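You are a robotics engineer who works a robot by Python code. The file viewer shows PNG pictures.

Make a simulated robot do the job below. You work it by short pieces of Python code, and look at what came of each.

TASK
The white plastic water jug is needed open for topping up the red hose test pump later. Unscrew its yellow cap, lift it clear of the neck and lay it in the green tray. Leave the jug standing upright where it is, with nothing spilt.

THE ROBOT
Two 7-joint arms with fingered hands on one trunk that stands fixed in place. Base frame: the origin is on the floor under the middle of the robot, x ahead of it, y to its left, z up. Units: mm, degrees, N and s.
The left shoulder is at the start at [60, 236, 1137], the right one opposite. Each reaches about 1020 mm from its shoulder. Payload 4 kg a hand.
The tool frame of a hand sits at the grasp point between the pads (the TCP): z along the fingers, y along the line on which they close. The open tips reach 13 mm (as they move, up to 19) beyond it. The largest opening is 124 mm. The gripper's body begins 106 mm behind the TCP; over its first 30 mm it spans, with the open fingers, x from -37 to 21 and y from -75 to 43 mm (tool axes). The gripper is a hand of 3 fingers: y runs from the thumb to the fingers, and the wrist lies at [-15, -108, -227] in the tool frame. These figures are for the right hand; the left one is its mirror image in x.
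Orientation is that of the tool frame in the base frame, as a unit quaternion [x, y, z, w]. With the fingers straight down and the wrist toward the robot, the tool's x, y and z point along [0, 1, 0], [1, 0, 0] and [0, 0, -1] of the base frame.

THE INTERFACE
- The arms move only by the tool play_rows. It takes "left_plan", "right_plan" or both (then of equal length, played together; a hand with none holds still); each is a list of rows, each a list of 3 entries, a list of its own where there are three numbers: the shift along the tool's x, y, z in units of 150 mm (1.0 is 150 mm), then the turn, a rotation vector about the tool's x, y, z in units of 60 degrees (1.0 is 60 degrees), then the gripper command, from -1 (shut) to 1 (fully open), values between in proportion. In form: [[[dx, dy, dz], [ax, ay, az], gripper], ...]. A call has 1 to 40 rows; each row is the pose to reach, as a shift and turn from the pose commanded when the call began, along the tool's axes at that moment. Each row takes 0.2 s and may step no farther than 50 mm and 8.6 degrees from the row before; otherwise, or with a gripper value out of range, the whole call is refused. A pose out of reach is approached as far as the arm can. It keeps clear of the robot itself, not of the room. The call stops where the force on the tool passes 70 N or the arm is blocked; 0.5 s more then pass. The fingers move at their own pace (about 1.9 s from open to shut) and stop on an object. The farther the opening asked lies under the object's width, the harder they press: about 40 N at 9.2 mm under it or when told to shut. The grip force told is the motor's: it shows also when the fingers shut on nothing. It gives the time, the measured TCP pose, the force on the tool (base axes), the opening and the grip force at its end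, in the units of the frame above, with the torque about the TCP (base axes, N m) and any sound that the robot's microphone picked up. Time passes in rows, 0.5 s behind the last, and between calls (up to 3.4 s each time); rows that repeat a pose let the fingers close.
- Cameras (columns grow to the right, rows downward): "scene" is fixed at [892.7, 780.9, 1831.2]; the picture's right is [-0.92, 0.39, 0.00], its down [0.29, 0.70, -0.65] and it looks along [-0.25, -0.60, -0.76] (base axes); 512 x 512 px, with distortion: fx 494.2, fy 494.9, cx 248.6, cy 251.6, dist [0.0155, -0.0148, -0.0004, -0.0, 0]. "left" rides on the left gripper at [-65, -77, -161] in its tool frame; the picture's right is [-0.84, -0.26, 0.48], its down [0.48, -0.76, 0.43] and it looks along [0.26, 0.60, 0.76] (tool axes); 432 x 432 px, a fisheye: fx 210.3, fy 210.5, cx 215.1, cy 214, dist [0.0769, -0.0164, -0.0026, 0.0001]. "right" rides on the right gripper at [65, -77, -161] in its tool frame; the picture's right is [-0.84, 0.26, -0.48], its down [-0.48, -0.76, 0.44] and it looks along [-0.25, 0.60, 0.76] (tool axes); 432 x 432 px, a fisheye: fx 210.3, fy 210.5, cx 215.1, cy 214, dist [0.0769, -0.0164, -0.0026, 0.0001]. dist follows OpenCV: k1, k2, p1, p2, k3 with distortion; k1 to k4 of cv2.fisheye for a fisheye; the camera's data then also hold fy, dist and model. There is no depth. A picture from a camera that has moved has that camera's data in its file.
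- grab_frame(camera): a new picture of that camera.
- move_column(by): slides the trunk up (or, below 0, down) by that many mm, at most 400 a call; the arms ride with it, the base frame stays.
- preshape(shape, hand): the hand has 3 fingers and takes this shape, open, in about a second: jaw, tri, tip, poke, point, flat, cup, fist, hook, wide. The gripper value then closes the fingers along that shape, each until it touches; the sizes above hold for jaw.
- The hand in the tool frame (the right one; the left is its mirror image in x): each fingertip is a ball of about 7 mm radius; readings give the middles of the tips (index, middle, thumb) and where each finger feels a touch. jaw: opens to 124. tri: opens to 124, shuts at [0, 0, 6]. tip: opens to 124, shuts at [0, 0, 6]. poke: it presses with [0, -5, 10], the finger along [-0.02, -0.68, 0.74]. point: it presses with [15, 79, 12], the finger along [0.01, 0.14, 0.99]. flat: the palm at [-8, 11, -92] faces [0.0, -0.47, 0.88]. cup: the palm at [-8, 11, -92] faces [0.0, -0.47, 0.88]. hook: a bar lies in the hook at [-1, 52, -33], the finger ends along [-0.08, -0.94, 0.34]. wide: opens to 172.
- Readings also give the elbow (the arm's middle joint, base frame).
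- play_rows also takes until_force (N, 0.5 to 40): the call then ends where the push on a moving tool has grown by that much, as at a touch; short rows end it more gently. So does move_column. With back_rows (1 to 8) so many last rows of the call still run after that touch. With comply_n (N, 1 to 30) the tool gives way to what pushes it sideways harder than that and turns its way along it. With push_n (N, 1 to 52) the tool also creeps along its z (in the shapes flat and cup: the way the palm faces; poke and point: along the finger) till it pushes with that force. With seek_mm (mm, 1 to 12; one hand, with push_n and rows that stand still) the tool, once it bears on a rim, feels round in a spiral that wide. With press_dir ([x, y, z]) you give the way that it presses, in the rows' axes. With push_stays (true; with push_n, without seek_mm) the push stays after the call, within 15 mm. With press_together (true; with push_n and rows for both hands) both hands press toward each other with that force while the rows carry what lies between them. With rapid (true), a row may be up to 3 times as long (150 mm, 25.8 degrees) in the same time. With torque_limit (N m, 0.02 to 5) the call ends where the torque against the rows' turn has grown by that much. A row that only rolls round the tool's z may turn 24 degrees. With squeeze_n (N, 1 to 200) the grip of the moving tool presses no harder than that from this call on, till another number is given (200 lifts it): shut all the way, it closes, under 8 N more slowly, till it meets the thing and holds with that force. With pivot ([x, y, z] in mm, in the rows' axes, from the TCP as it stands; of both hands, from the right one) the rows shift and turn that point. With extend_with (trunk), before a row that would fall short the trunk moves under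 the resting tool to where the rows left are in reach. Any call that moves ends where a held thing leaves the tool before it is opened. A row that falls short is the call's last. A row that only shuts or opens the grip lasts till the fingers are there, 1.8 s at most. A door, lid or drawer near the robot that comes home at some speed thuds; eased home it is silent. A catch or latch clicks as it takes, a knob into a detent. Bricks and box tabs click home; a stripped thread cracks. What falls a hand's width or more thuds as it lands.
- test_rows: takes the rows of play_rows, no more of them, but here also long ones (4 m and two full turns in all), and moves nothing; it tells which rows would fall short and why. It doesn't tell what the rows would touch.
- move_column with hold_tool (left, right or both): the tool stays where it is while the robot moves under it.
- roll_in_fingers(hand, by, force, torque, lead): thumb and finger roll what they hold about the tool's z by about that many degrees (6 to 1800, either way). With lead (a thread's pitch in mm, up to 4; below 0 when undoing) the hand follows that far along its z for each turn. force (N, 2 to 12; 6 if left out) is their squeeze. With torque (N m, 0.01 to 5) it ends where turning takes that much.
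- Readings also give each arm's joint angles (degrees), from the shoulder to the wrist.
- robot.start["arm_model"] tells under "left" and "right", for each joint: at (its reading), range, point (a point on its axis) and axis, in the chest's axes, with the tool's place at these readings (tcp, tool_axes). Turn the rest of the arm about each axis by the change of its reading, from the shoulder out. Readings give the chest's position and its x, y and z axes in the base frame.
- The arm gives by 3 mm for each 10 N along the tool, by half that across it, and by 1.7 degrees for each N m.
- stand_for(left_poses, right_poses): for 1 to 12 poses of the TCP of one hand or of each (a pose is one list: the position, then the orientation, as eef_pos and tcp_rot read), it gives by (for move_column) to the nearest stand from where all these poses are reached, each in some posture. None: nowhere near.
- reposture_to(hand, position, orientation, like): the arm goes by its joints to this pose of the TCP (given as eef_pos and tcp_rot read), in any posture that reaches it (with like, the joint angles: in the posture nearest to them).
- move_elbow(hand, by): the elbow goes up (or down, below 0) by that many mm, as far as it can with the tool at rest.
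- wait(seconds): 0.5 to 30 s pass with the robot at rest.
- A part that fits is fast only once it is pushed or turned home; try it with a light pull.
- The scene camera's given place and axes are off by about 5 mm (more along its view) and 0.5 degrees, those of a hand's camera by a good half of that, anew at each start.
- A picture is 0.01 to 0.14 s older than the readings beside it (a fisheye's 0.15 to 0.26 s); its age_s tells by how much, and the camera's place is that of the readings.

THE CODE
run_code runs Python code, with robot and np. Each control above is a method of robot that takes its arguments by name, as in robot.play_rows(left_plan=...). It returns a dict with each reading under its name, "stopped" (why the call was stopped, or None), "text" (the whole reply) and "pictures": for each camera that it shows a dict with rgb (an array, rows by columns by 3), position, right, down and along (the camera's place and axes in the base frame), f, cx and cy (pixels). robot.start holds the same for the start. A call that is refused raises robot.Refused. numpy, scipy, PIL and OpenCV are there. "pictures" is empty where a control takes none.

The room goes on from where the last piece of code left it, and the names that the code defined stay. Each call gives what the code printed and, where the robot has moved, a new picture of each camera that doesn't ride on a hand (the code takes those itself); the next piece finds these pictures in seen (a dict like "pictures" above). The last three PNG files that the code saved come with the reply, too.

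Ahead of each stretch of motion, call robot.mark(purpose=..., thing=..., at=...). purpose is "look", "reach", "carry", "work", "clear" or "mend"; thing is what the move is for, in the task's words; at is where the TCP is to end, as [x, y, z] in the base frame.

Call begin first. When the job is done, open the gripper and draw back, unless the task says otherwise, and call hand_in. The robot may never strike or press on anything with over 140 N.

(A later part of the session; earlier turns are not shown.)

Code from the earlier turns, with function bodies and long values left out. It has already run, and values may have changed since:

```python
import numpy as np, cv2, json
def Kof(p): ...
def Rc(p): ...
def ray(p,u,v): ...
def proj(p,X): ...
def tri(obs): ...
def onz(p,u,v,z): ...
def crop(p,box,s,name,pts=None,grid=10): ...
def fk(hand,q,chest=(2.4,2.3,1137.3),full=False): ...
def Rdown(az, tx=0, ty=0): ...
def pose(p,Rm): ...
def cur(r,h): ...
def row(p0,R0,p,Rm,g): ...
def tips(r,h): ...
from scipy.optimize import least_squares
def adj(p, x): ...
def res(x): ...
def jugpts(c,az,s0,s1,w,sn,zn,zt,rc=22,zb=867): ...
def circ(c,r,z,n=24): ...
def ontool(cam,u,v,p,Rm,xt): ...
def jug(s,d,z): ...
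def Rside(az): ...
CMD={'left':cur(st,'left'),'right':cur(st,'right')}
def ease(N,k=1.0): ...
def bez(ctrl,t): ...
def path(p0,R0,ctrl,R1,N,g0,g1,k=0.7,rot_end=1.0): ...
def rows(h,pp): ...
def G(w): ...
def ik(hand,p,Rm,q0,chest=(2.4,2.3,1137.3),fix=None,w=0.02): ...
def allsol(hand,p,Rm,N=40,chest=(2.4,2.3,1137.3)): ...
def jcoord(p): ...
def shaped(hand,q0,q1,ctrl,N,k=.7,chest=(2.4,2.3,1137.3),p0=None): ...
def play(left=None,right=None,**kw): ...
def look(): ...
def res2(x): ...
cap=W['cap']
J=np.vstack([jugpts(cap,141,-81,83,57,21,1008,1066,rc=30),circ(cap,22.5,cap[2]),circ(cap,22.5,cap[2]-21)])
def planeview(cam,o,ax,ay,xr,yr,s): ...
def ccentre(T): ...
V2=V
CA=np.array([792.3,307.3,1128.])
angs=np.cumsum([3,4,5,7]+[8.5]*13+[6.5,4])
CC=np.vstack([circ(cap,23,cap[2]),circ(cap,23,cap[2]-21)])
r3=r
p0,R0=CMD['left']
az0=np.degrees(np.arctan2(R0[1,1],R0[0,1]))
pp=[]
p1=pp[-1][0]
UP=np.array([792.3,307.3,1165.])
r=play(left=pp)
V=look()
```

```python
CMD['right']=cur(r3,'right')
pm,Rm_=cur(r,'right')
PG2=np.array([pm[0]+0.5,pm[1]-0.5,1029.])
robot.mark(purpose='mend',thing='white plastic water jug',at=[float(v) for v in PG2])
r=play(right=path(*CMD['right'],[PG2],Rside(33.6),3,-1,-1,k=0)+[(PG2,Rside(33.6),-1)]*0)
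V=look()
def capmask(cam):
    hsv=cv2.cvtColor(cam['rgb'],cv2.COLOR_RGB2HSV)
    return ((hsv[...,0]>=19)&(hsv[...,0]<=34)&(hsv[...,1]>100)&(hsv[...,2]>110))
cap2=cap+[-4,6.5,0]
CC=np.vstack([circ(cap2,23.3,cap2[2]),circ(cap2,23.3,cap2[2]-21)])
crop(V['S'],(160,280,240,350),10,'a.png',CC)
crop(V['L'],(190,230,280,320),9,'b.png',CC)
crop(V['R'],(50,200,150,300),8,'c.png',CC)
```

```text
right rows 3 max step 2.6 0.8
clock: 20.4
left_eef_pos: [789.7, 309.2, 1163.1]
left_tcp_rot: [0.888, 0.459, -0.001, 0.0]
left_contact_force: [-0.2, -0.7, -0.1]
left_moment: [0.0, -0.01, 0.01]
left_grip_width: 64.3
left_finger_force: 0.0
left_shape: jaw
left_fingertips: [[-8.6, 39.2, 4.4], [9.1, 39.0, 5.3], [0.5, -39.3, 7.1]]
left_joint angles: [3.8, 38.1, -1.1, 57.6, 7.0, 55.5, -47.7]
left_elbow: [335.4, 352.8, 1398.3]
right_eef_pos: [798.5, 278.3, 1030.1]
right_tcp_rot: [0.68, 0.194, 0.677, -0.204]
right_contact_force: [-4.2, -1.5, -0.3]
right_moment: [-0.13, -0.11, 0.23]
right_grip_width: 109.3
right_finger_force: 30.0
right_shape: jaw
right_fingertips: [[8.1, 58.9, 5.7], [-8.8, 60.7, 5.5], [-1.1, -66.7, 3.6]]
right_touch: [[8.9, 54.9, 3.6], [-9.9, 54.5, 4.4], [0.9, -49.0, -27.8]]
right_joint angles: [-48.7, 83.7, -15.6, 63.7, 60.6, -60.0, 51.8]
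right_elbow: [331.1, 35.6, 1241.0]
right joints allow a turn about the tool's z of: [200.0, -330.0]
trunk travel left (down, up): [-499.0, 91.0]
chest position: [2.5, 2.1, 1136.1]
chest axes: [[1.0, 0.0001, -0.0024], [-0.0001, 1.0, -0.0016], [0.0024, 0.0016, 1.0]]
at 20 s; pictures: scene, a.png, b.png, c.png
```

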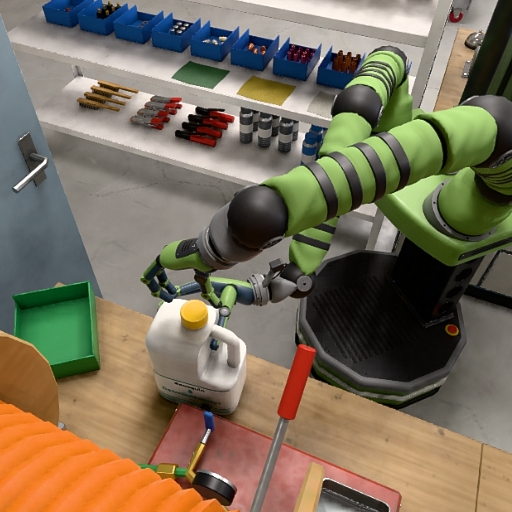

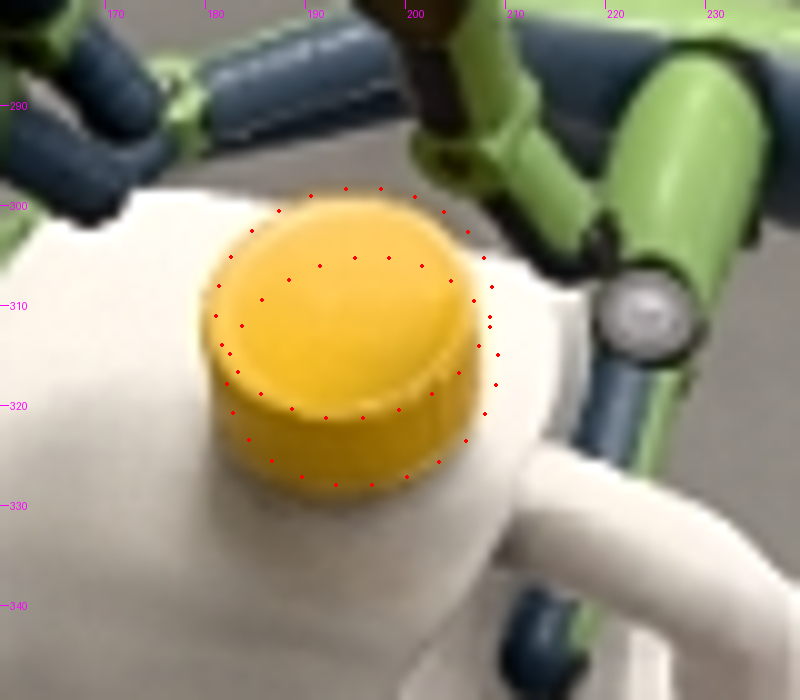

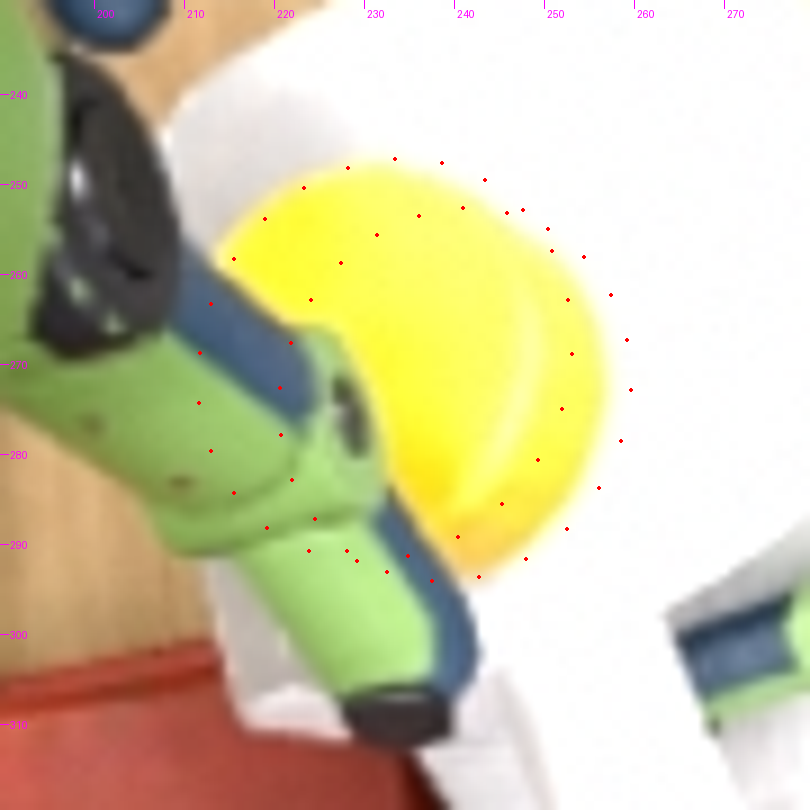

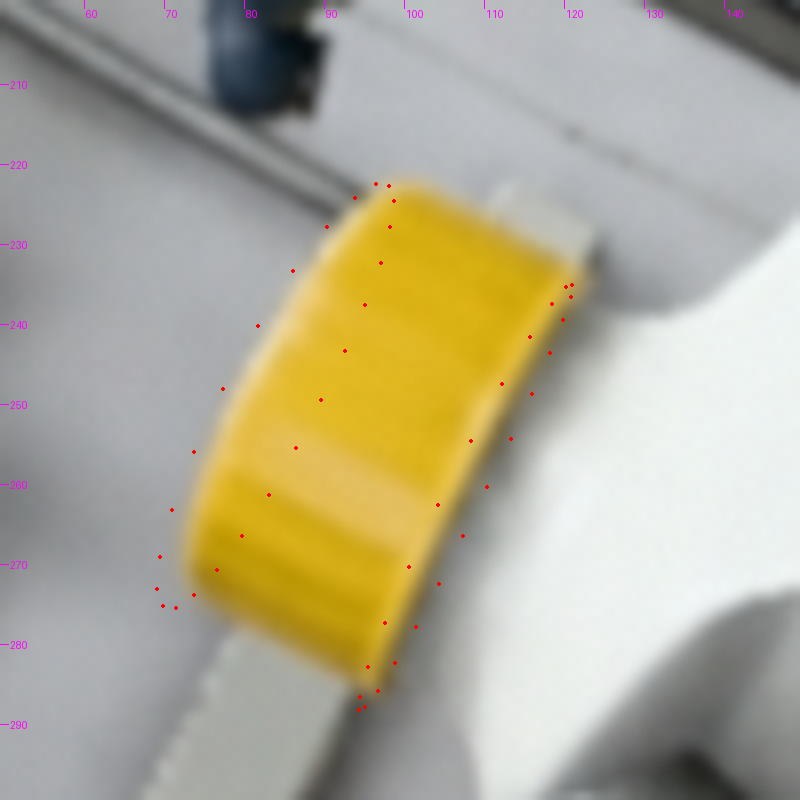

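```python
CMD['left']=(cur(r,'left')[0],Rdown(-35))
CA=np.array([790.8,314.0,1128.])
pp=path(*CMD['left'],[CA+[0,0,22],CA],Rdown(-35),5,G(64),G(60),k=.5)
robot.mark(purpose='reach',thing='yellow cap',at=[float(v) for v in CA])
r=play(left=pp+[(CA,Rdown(-35),-1)])
if not r['stopped']:
    robot.mark(purpose='work',thing='unscrew the yellow cap',at=[float(v) for v in CA])
    r=play(left=[(CA,Rdown(-35+a),-1) for a in np.arange(2,17,2)],torque_limit=0.8)
V=look()
crop(V['S'],(130,260,270,400),6,'a.png',CC)
crop(V['L'],(160,200,280,320),7,'b.png',CC)
crop(V['R'],(40,190,160,310),7,'c.png',CC)
```

```text
left rows 6 max step 9.0 0
clock: 23.1
left_eef_pos: [788.7, 313.8, 1128.4]
left_tcp_rot: [0.888, 0.461, -0.003, -0.003]
left_contact_force: [-2.2, -0.8, 3.2]
left_moment: [0.1, 0.11, 0.21]
left_grip_width: 45.0
left_finger_force: 40.0
left_shape: jaw
left_fingertips: [[-8.7, 29.1, 5.7], [9.0, 29.7, 4.6], [0.1, -28.6, 8.5]]
left_touch: [[-8.2, 25.7, 4.8], [7.7, 26.1, 5.6], [-1.0, -19.9, -1.7]]
left_joint angles: [5.3, 38.7, -0.8, 61.2, 7.5, 51.6, -49.3]
left_elbow: [336.4, 359.6, 1395.5]
right_eef_pos: [799.4, 277.1, 1030.9]
right_tcp_rot: [0.681, 0.194, 0.677, -0.201]
right_contact_force: [-1.9, -2.3, 0.0]
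right_moment: [-0.24, -0.19, 0.0]
right_grip_width: 109.2
right_finger_force: 30.5
right_shape: jaw
right_fingertips: [[8.1, 58.9, 5.7], [-8.8, 60.7, 5.5], [0.2, -66.0, 3.1]]
right_touch: [[7.4, 56.6, 3.1], [-8.5, 54.6, 5.1], [2.5, -49.0, -29.4]]
right_joint angles: [-48.6, 84.0, -15.7, 63.3, 60.9, -60.2, 51.4]
right_elbow: [333.5, 36.8, 1238.4]
left joints allow a turn about the tool's z of: [40.0, -130.0]
trunk travel left (down, up): [-499.0, 91.0]
chest position: [2.2, 1.7, 1136.1]
chest axes: [[1.0, 0.0, -0.002], [0.0, 1.0, -0.0013], [0.002, 0.0013, 1.0]]
left rows 8 max step 0 2.0
clock: 26.0
left_eef_pos: [788.4, 309.7, 1130.0]
left_tcp_rot: [0.828, 0.561, -0.008, -0.004]
left_contact_force: [2.3, -7.2, -0.1]
left_moment: [0.03, 0.1, 0.09]
left_grip_width: 32.6
left_finger_force: 40.4
left_shape: jaw
left_fingertips: [[-8.3, 24.6, 3.7], [10.2, 28.8, 5.4], [-14.7, -18.5, 8.0]]
left_touch: [[-6.3, 21.1, 4.3], [9.9, 24.2, 5.5], [-12.1, -10.0, -0.9]]
left_joint angles: [-0.6, 36.2, -7.6, 66.7, 4.4, 44.1, -34.0]
left_elbow: [324.4, 338.1, 1416.0]
right_eef_pos: [802.1, 277.7, 1029.8]
right_tcp_rot: [0.676, 0.204, 0.677, -0.209]
right_contact_force: [-2.5, 1.3, 1.9]
right_moment: [-0.29, -0.15, -0.2]
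right_grip_width: 102.5
right_finger_force: 30.1
right_shape: jaw
right_fingertips: [[7.9, 60.0, 5.8], [-8.8, 61.1, 6.5], [0.4, -64.6, 3.0]]
right_touch: [[8.0, 55.4, 4.5], [-8.4, 56.2, 5.1], [1.7, -48.5, -28.1]]
right_joint angles: [-48.6, 83.7, -16.1, 64.0, 58.9, -59.3, 53.0]
right_elbow: [328.4, 35.6, 1241.3]
left joints allow a turn about the tool's z of: [50.0, -120.0]
trunk travel left (down, up): [-499.0, 91.0]
chest position: [3.1, 0.5, 1134.9]
chest axes: [[1.0, -0.0001, -0.0026], [0.0001, 1.0, -0.0009], [0.0026, 0.0009, 1.0]]
stopped in row 8 (left hand): the torque grew by the amount asked; the commanded pose is now the measured one
at 26 s; pictures: scene, a.png, b.png, c.png
```

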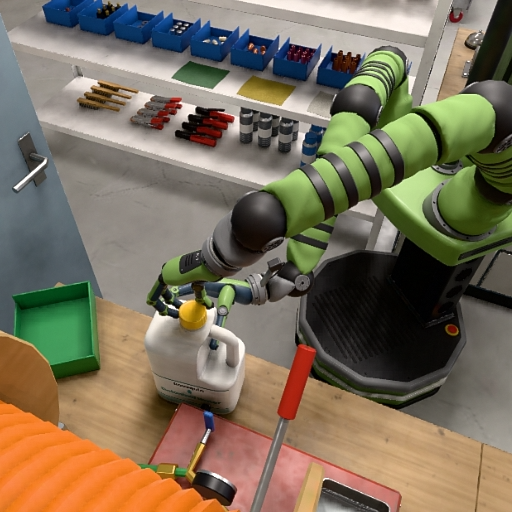

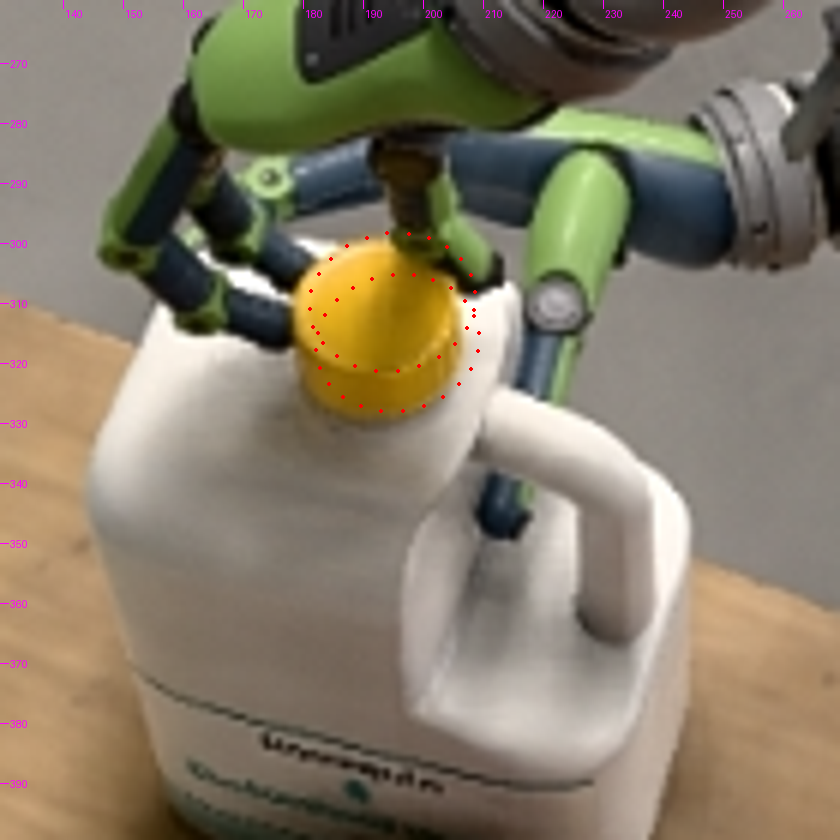

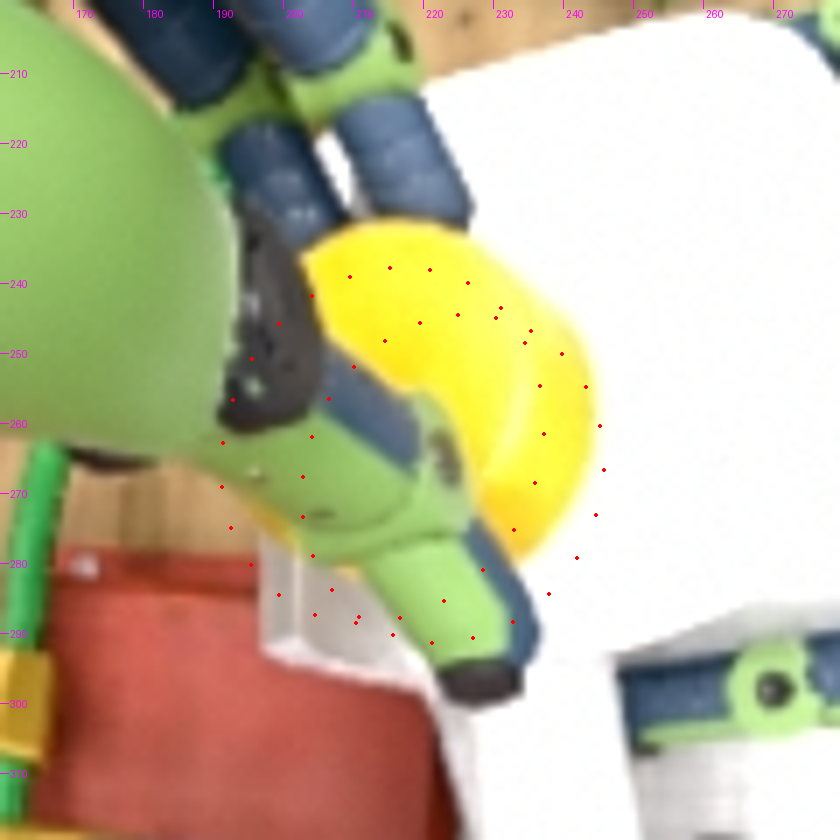

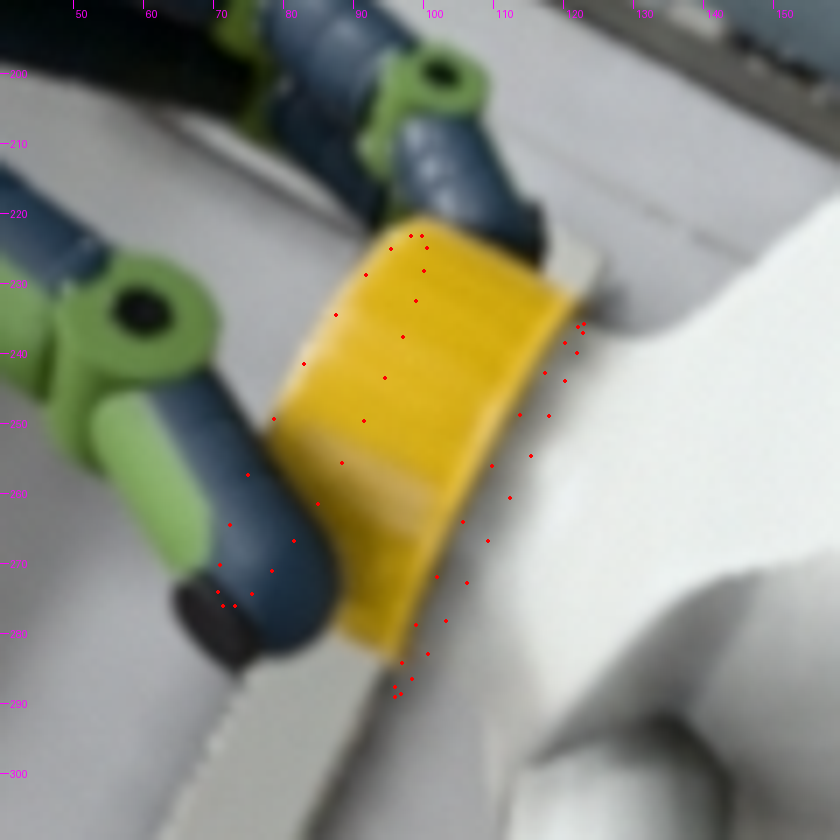

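```python
r4=r
CMD['right']=cur(r,'right')
AX=np.array([792.,313.6])
def capPose(az,z,tilt=10,off=2.0,ax=None):
    ax=AX if ax is None else ax
    a=np.radians(az);return np.array([ax[0]-off*np.cos(a),ax[1]-off*np.sin(a),z]),Rdown(az,tilt)
p0,R0=CMD['left']
p1,R1=capPose(-55,1125.5)
pp=[(p0,R0,G(64))]+path(p0+[0,0,0],R0,[p1+[0,0,4],p1],R1,7,G(64),G(62),k=.5)
robot.mark(purpose='mend',thing='yellow cap',at=[float(v) for v in p1])
r=play(left=pp)
V=look()
def fitcap(V,x0,show=False):
    # fit an upright cylinder to the yellow outline where it borders on things other than the hand
    data=[]
    for k,cam in V.items():
        rgb=cam['rgb'].astype(float);yl=np.minimum(rgb[...,0],rgb[...,1]*1.25)-rgb[...,2]
        m=capmask(cam).astype(np.uint8);c=proj(cam,[x0[0],x0[1],x0[2]-10])[0]
        nl,lab=cv2.connectedComponents(m)
        ys,xs=np.nonzero(m);sel=np.hypot(xs-c[0],ys-c[1])<15
        if not sel.any(): continue
        l=np.bincount(lab[ys[sel],xs[sel]]).argmax();mm=(lab==l).astype(np.uint8)
        cn=max(cv2.findContours(mm,cv2.RETR_EXTERNAL,cv2.CHAIN_APPROX_NONE)[0],key=len)[:,0].astype(float)
        data.append((cam,cn))
    def f(v):
        out=[]
        for cam,cn in data:
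            hull=cv2.convexHull(proj(cam,np.vstack([circ(v,23,v[2]-1,48),circ(v,23.3,v[2]-21,48)])).astype(np.float32))
            d=np.array([cv2.pointPolygonTest(hull,(float(a),float(b)),True) for a,b in cn])-0.5
            out.append(d)
        return np.concatenate(out)
    return least_squares(f,x0,loss='cauchy',f_scale=.7,diff_step=2e-4).x
c3=fitcap(V,np.array([792,313.6,1130.]));print(c3,'check on first grip',fitcap(V2,np.array([792,308,1130.])))
CC=np.vstack([circ(c3,23,c3[2]),circ(c3,23,c3[2]-21)])
crop(V['S'],(130,260,270,400),6,'a.png',CC)
crop(V['L'],(160,200,280,320),7,'b.png',CC)
crop(V['R'],(40,190,160,310),7,'c.png',CC)
```

```text
left rows 8 max step 1.5 6.4
clock: 29.5
left_eef_pos: [790.4, 318.1, 1125.1]
left_tcp_rot: [0.948, 0.307, 0.031, 0.083]
left_contact_force: [-0.6, 0.6, 0.8]
left_moment: [-0.04, -0.03, 0.01]
left_grip_width: 63.0
left_finger_force: 0.1
left_shape: jaw
left_fingertips: [[-8.0, 38.7, 4.6], [9.7, 39.4, 5.1], [0.1, -39.7, 6.1]]
left_joint angles: [17.6, 41.9, 13.5, 57.2, 16.3, 59.1, -74.3]
left_elbow: [346.0, 405.5, 1362.4]
right_eef_pos: [799.6, 277.6, 1029.5]
right_tcp_rot: [0.677, 0.2, 0.677, -0.209]
right_contact_force: [-5.2, -1.4, 0.4]
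right_moment: [0.04, -0.02, 0.15]
right_grip_width: 109.5
right_finger_force: 30.1
right_shape: jaw
right_fingertips: [[6.7, 57.9, 5.5], [-10.4, 58.6, 6.4], [0.2, -66.1, 2.2]]
right_touch: [[7.5, 55.2, 3.9], [-10.2, 54.1, 5.2], [2.1, -48.8, -29.7]]
right_joint angles: [-48.6, 83.5, -16.0, 64.5, 59.1, -59.6, 53.3]
right_elbow: [330.8, 35.6, 1241.2]
left joints allow a turn about the tool's z of: [30.0, -170.0]
trunk travel left (down, up): [-499.0, 91.0]
chest position: [1.6, 1.2, 1135.3]
chest axes: [[1.0, 0.0, -0.0023], [0.0, 1.0, -0.0016], [0.0023, 0.0016, 1.0]]
[ 791.27520587  313.70244765 1131.69925955] check on first grip [ 794.24305779  307.92080854 1131.71053561]
at 30 s; pictures: scene, a.png, b.png, c.png
```

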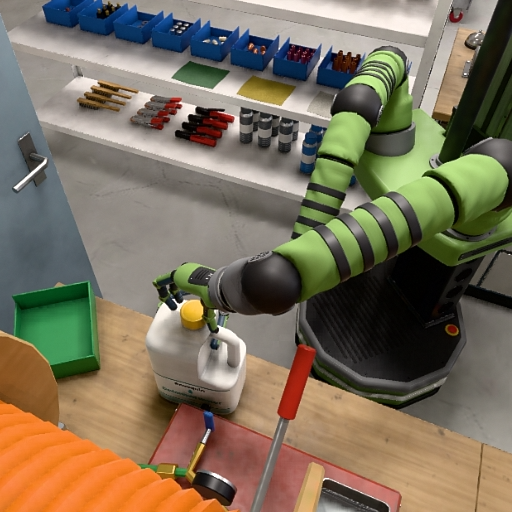

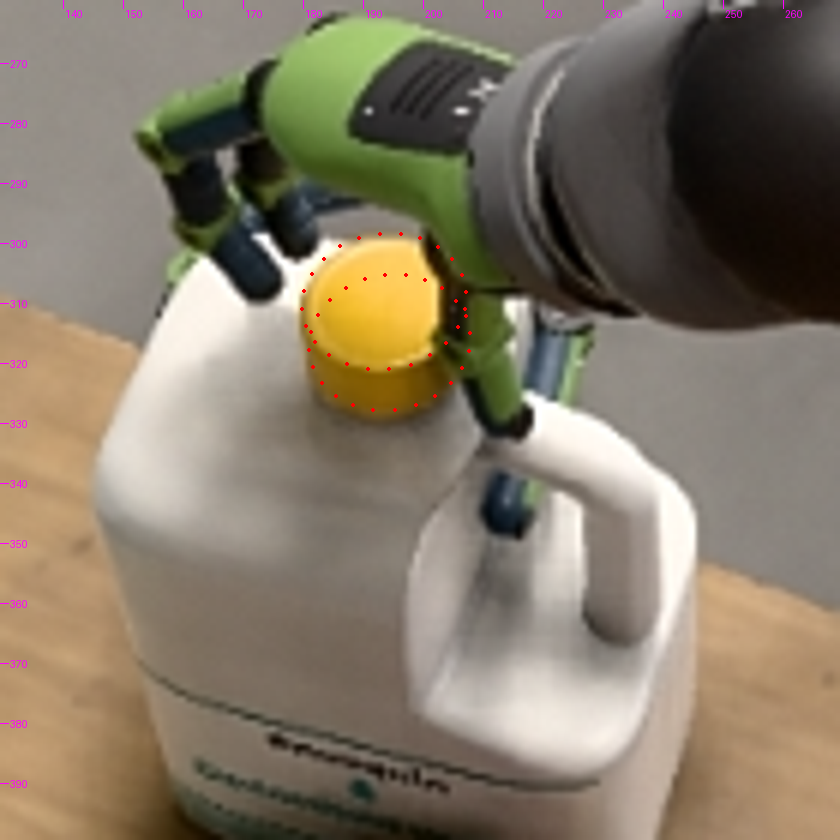

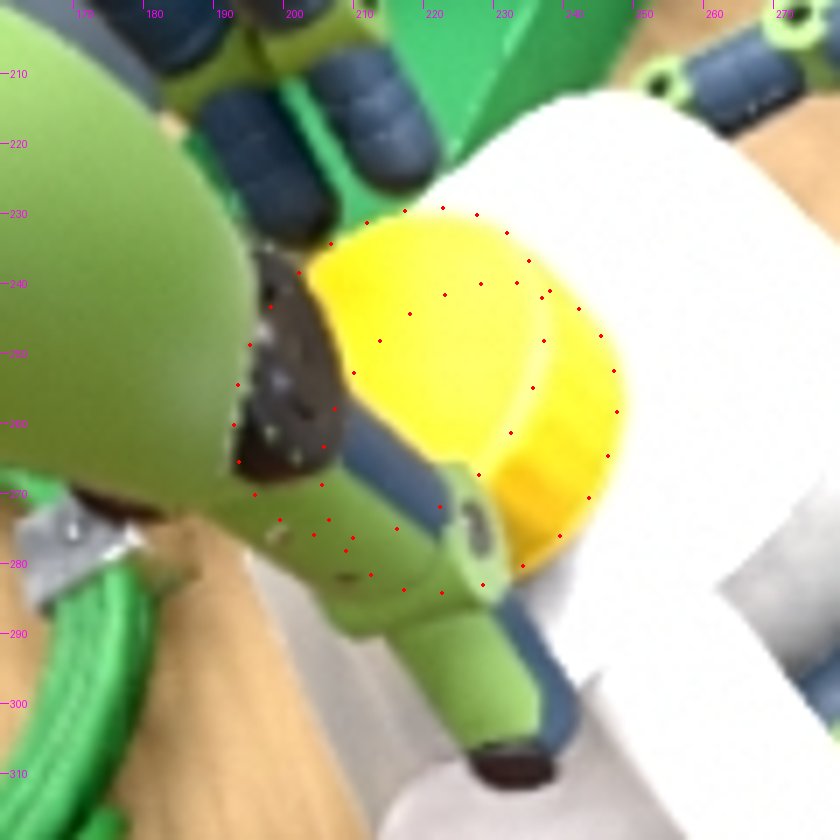

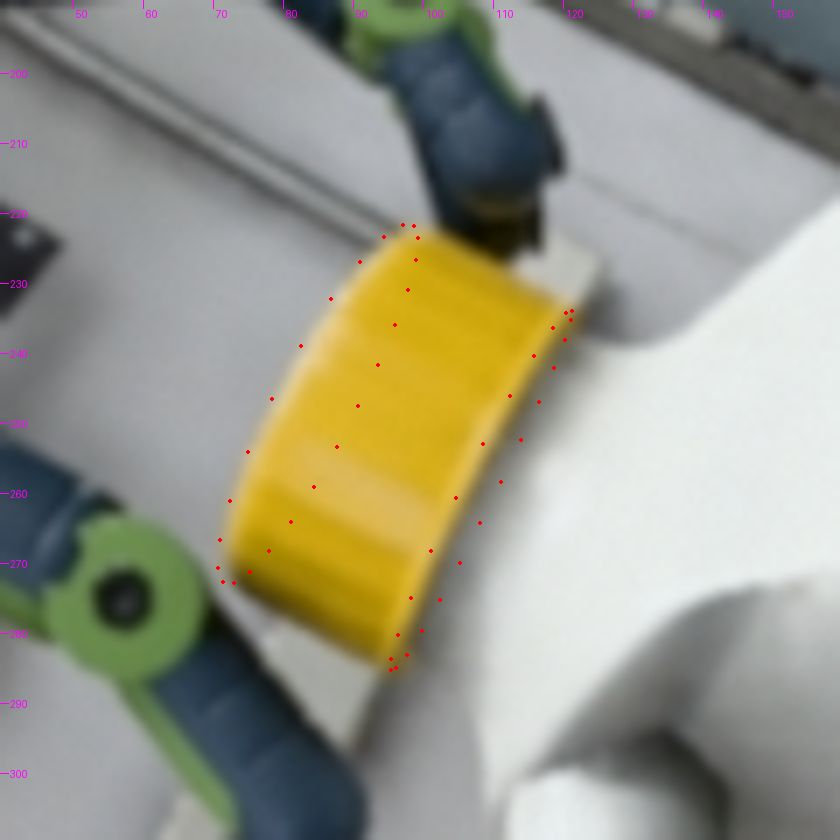

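```python
CMD['left']=(cur(r,'left')[0],Rdown(-55,10))
AX=np.array([790.6,313.2])
def capPose(az,z,tilt=10,off=2.0,offx=1.2,ax=None):
    ax=AX if ax is None else ax
    a=np.radians(az);return np.array([ax[0]-off*np.cos(a)-offx*np.sin(a),ax[1]-off*np.sin(a)+offx*np.cos(a),z]),Rdown(az,tilt)
def brief(r):
    for k in('clock','left_eef_pos','left_contact_force','left_mean force','left_moment','left_grip_width','left_finger_force','left_fingertips','left_touch','right_eef_pos','right_contact_force','right_moment','stopped'):
        if k in r: print(' ',k,r[k])
    Rm=cur(r,'left')[1];print('  az',np.degrees(np.arctan2(Rm[1,1],Rm[0,1])).round(1),'F tool',(Rm.T@np.array(r['left_contact_force'])).round(1))
def play(left=None,right=None,full=False,**kw):
    a={}
    if left is not None: a['left_plan']=rows('left',left)
    if right is not None: a['right_plan']=rows('right',right)
    r=robot.play_rows(**a,**kw)
    for h,pp in(('left',left),('right',right)):
        if r['stopped']: CMD[h]=cur(r,h)
        elif pp is not None: CMD[h]=(pp[-1][0],pp[-1][1])
    print(r['text']) if full or r['stopped'] or 'short' in r['text'] or 'sound' in r['text'] else brief(r)
    return r
p1,R1=capPose(-55,1125.5)
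robot.mark(purpose='work',thing='unscrew the yellow cap',at=[float(v) for v in p1])
r=play(left=[(p1,R1,G(52)),(p1,R1,-1)])
pp=[(*capPose(-55,1123.5),-1),(*capPose(-55,1122),-1)]+[(*capPose(-55+a,1122),-1) for a in (2,4,6,8,10)]
r=play(left=pp)
```

```text
left rows 2 max step 2.6 0
  clock 30.9
  left_eef_pos [790.5, 317.3, 1126.3]
  left_contact_force [-3.5, 4.7, 2.0]
  left_moment [0.06, 0.01, 0.06]
  left_grip_width 46.8
  left_finger_force 40.3
  left_fingertips [[-8.9, 28.2, 4.1], [8.8, 29.6, 5.4], [1.8, -31.1, 8.2]]
  left_touch [[-8.1, 24.8, 3.7], [9.1, 25.2, 3.8], [-0.9, -19.3, -8.8]]
  right_eef_pos [801.5, 276.5, 1029.9]
  right_contact_force [-3.5, -3.7, 0.9]
  right_moment [0.15, 0.08, 0.18]
  stopped None
  az -54.1 F tool [-0.1 -5.4 -3. ]
left rows 7 max step 2.0 2.0
  clock 33.1
  left_eef_pos [788.2, 315.4, 1125.9]
  left_contact_force [-5.7, 3.1, 6.1]
  left_moment [-0.19, -0.06, -0.51]
  left_grip_width 47.2
  left_finger_force 40.4
  left_fingertips [[-9.1, 28.2, 5.7], [10.1, 30.0, 5.5], [3.4, -29.2, 8.7]]
  left_touch [[-8.4, 25.7, 3.3], [7.4, 26.5, 4.6], [1.4, -17.6, -9.2]]
  right_eef_pos [802.3, 276.9, 1030.4]
  right_contact_force [0.7, -3.9, 1.3]
  right_moment [0.11, 0.08, 0.42]
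  stopped None
  az -45.2 F tool [-1.8 -5.  -7.1]
at 33 s; pictures: scene
```

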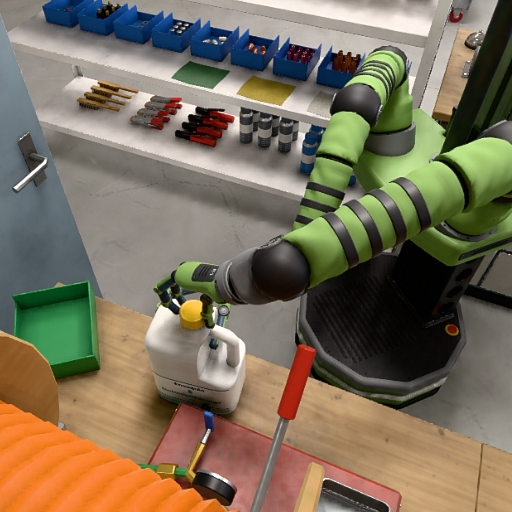

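```python
r=play(left=[(*capPose(-45+a,1122),-1) for a in (2,4,6,8,10)])
```

```text
left rows 5 max step 0.1 2.0
  clock 34.6
  left_eef_pos [788.7, 313.0, 1126.0]
  left_contact_force [-6.4, 2.6, 5.8]
  left_moment [-0.12, 0.0, -1.05]
  left_grip_width 46.5
  left_finger_force 40.1
  left_fingertips [[-9.4, 27.6, 4.8], [9.5, 30.7, 5.4], [3.7, -29.8, 9.7]]
  left_touch [[-8.2, 25.0, 3.9], [7.9, 26.5, 3.8], [0.9, -18.1, -9.1]]
  right_eef_pos [803.7, 277.4, 1030.9]
  right_contact_force [3.2, -4.6, 0.8]
  right_moment [0.09, 0.08, 0.77]
  stopped None
  az -36.1 F tool [-1.7 -5.5 -6.9]
at 35 s; pictures: scene
```

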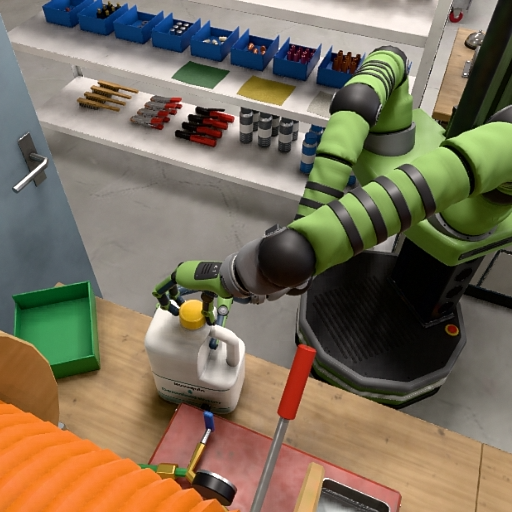

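```python
r=play(left=[(*capPose(-35+a,1122),-1) for a in (2,4,6,8)])
V=look()
J=np.vstack([jugpts([791,313.5],141,-83,83,58,20,1000,1060,rc=30,zb=862)])
crop(V['S'],(130,260,270,430),6,'a.png',J)
crop(V['L'],(140,180,340,380),4,'b.png',J)
crop(V['R'],(40,190,160,310),7,'c.png',CC)
```

```text
left rows 4 max step 0.1 2.0
  clock 36.0
  left_eef_pos [790.1, 315.7, 1127.3]
  left_contact_force [-1.5, 1.6, 5.4]
  left_moment [0.02, -0.01, 0.01]
  left_grip_width 46.1
  left_finger_force 39.9
  left_fingertips [[-5.5, 29.2, 5.4], [11.1, 28.6, 4.9], [-7.8, -30.6, 9.3]]
  left_touch [[-5.1, 25.8, 3.8], [9.6, 25.0, 3.6], [-7.2, -16.9, -9.1]]
  right_eef_pos [802.0, 275.4, 1031.4]
  right_contact_force [1.2, -3.7, 1.0]
  right_moment [0.13, 0.05, 0.38]
  stopped None
  az -26.1 F tool [ 0.8 -1.  -5.7]
at 36 s; pictures: scene, a.png, b.png, c.png
```

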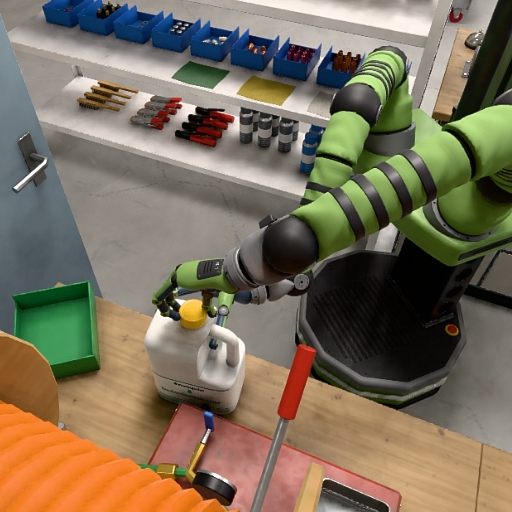

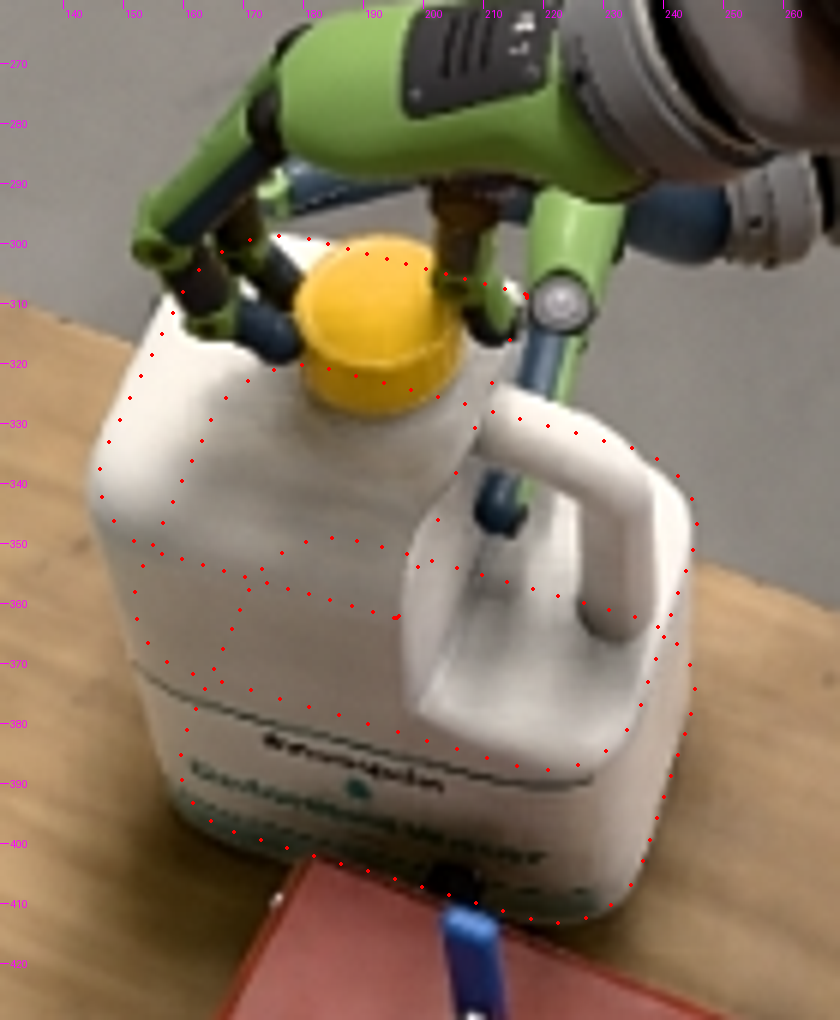

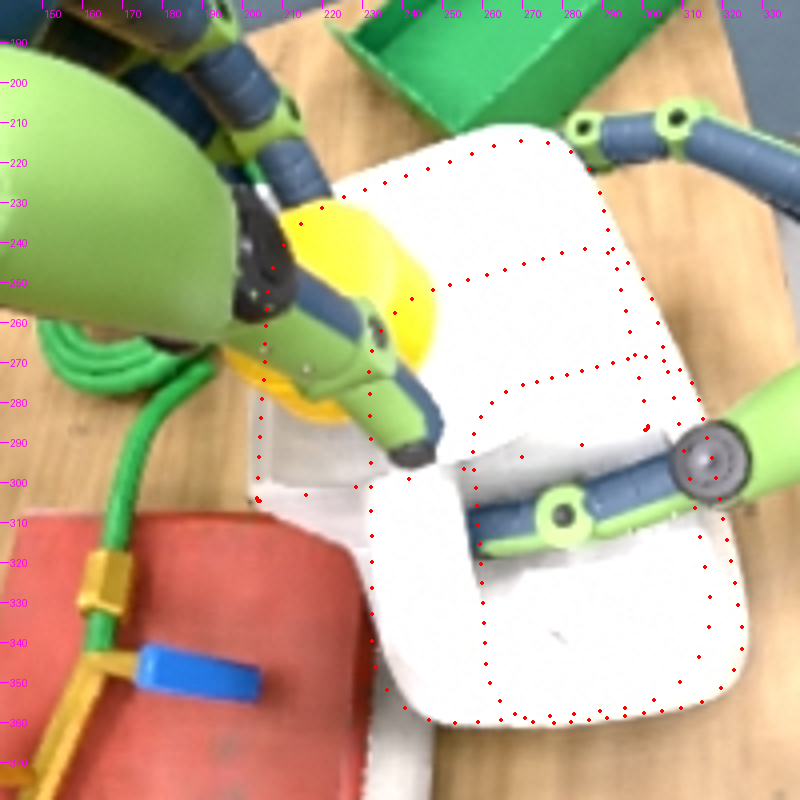

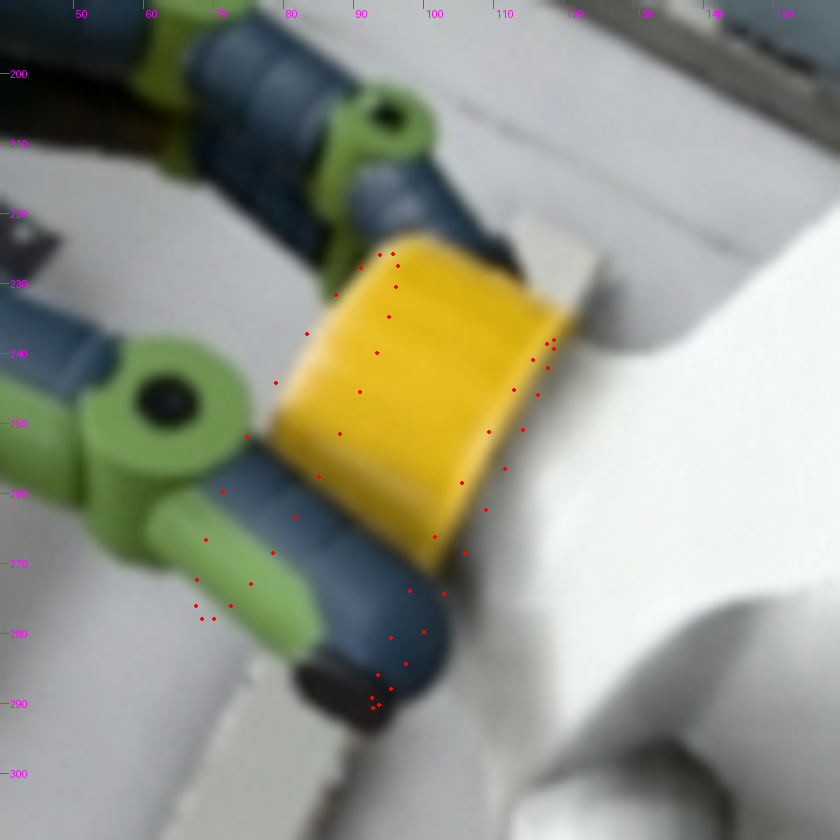

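```python
AX=np.array([791.3,313.2])
angs=-27+np.cumsum([3,5]+[7]*14+[5,2]);print(angs[-1])
pp=[(*capPose(a,min(1125.,1122+(a+27)*0.2)+0.006*(a+27),offx=0.3),-1) for a in angs]
print(robot.test_rows(left_plan=rows('left',pp))['text'])
robot.mark(purpose='work',thing='unscrew the yellow cap',at=[float(v) for v in pp[-1][0]])
r=play(left=pp,squeeze_n=12,torque_limit=0.5)
V=look()
crop(V['S'],(130,260,270,430),6,'a.png',J)
crop(V['L'],(140,180,340,380),4,'b.png',CC)
crop(V['R'],(40,190,160,310),7,'c.png',CC)
```

```text
86
left rows 18 max step 1.5 7.0
every row is in reach
left fingertips at the last pose, as now bent (base frame): [[799.0, 340.0, 1126.0], [783.0, 341.0, 1126.0], [797.0, 283.0, 1112.0]]
left rows 18 max step 1.5 7.0
  clock 40.8
  left_eef_pos [792.8, 310.6, 1127.5]
  left_contact_force [4.3, 0.7, 2.5]
  left_moment [-0.01, 0.02, -0.08]
  left_grip_width 49.4
  left_finger_force 11.8
  left_fingertips [[-7.8, 29.1, 4.9], [8.6, 31.1, 5.0], [-0.1, -34.7, 8.2]]
  left_touch [[-6.0, 25.8, 3.8], [7.0, 25.8, 4.0], [-2.4, -19.3, -9.3]]
  right_eef_pos [800.5, 277.4, 1030.0]
  right_contact_force [-3.1, -4.1, 1.0]
  right_moment [0.05, 0.06, 0.2]
  stopped None
  az 87.0 F tool [-4.3  1.3 -2.3]
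at 41 s; pictures: scene, a.png, b.png, c.png
```

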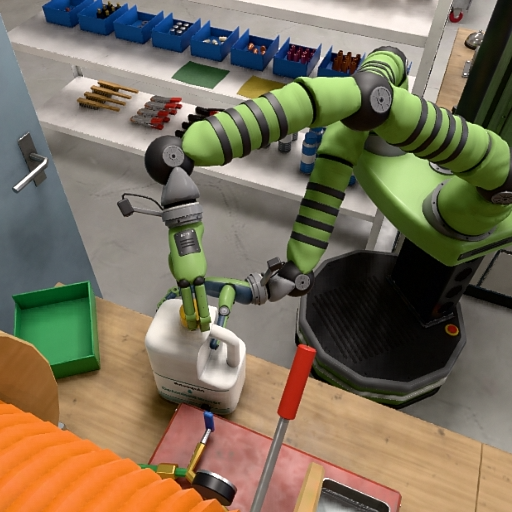

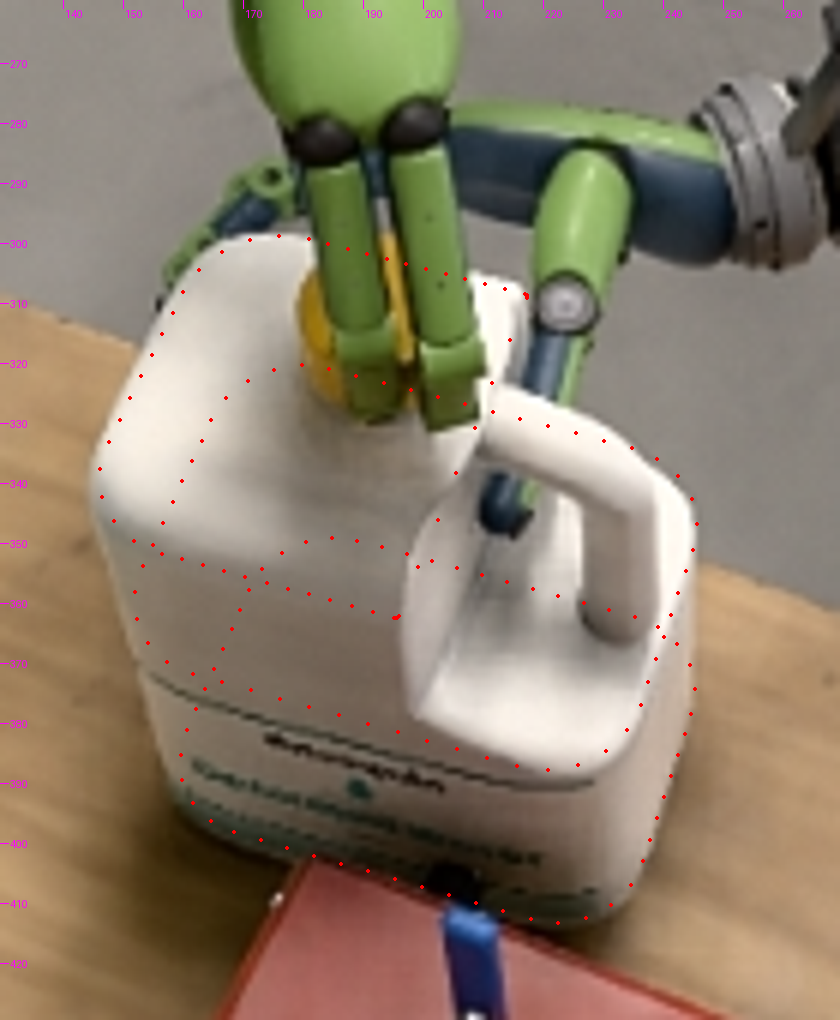

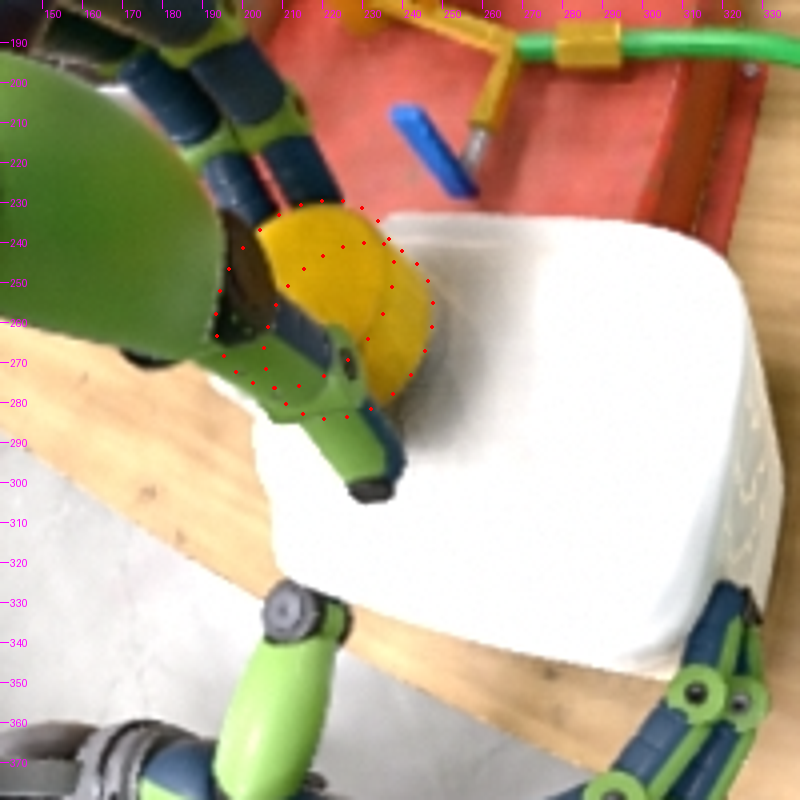

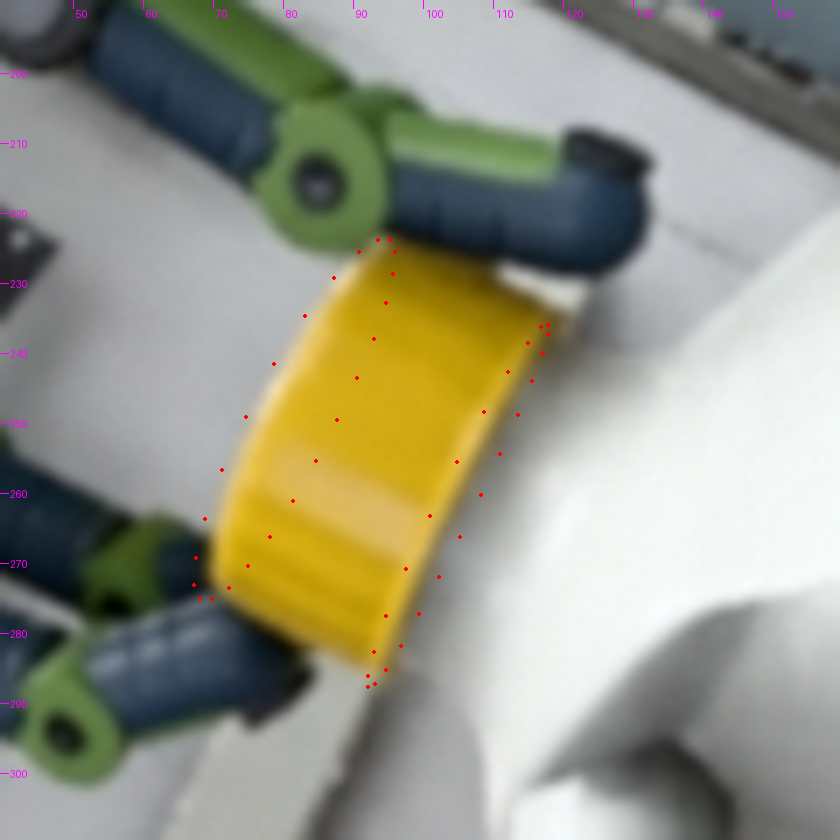

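```python
def sweep(a0,a1,N):
    w=np.ones(N);w[0]=w[-1]=0.55
    return a0+(a1-a0)*np.cumsum(w)/w.sum()
def stroke(z0,z1,a0=86,a1=-62,a2=86):
    p,Rm=CMD['left']
    pp=[(p,Rm,G(62))]
    zs=np.linspace(p[2],z0,19)[1:]
    back=sweep(a0,a1,19)
    pp+=[(*capPose(a,p[2]+(z0-p[2])*min(1,(i+1)/6),offx=0.3),G(62)) for i,a in enumerate(back)]
    pp+=[(*capPose(a1,z0,offx=0.3),-1)]
    fw=sweep(a1,a2,19)
    pp+=[(*capPose(a,z0+(z1-z0)*((a-a1)/(a2-a1))**1.5,offx=0.3),-1) for a in fw]
    return pp
AX=np.array([791.8,313.3])
pp=stroke(1126.5,1130.5)
print(robot.test_rows(left_plan=rows('left',pp))['text'])
robot.mark(purpose='work',thing='unscrew the yellow cap',at=[float(v) for v in pp[-1][0]])
r=play(left=pp,squeeze_n=12)
V=look()
crop(V['S'],(130,260,270,430),6,'a.png',J)
crop(V['L'],(140,180,340,380),4,'b.png',CC)
crop(V['R'],(40,190,160,310),7,'c.png',CC)
```

```text
left rows 40 max step 0.4 8.2
every row is in reach
left fingertips at the last pose, as now bent (base frame): [[802.0, 340.0, 1131.0], [785.0, 343.0, 1131.0], [791.0, 279.0, 1117.0]]
left rows 40 max step 0.4 8.2
  clock 52.4
  left_eef_pos [792.5, 311.9, 1130.0]
  left_contact_force [-0.8, 0.8, 0.4]
  left_moment [0.02, -0.03, 0.0]
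  left_grip_width 48.7
  left_finger_force 12.6
  left_fingertips [[-8.5, 28.3, 4.6], [8.9, 28.9, 4.9], [0.8, -34.6, 7.3]]
  left_touch [[-6.9, 24.5, 3.4], [8.0, 24.6, 3.7], [-2.5, -20.4, -7.7]]
  right_eef_pos [800.8, 277.1, 1029.5]
  right_contact_force [-1.4, -1.9, 1.0]
  right_moment [0.07, 0.06, 0.23]
  stopped None
  az 87.0 F tool [ 0.8  0.8 -0.3]
at 52 s; pictures: scene, a.png, b.png, c.png
```

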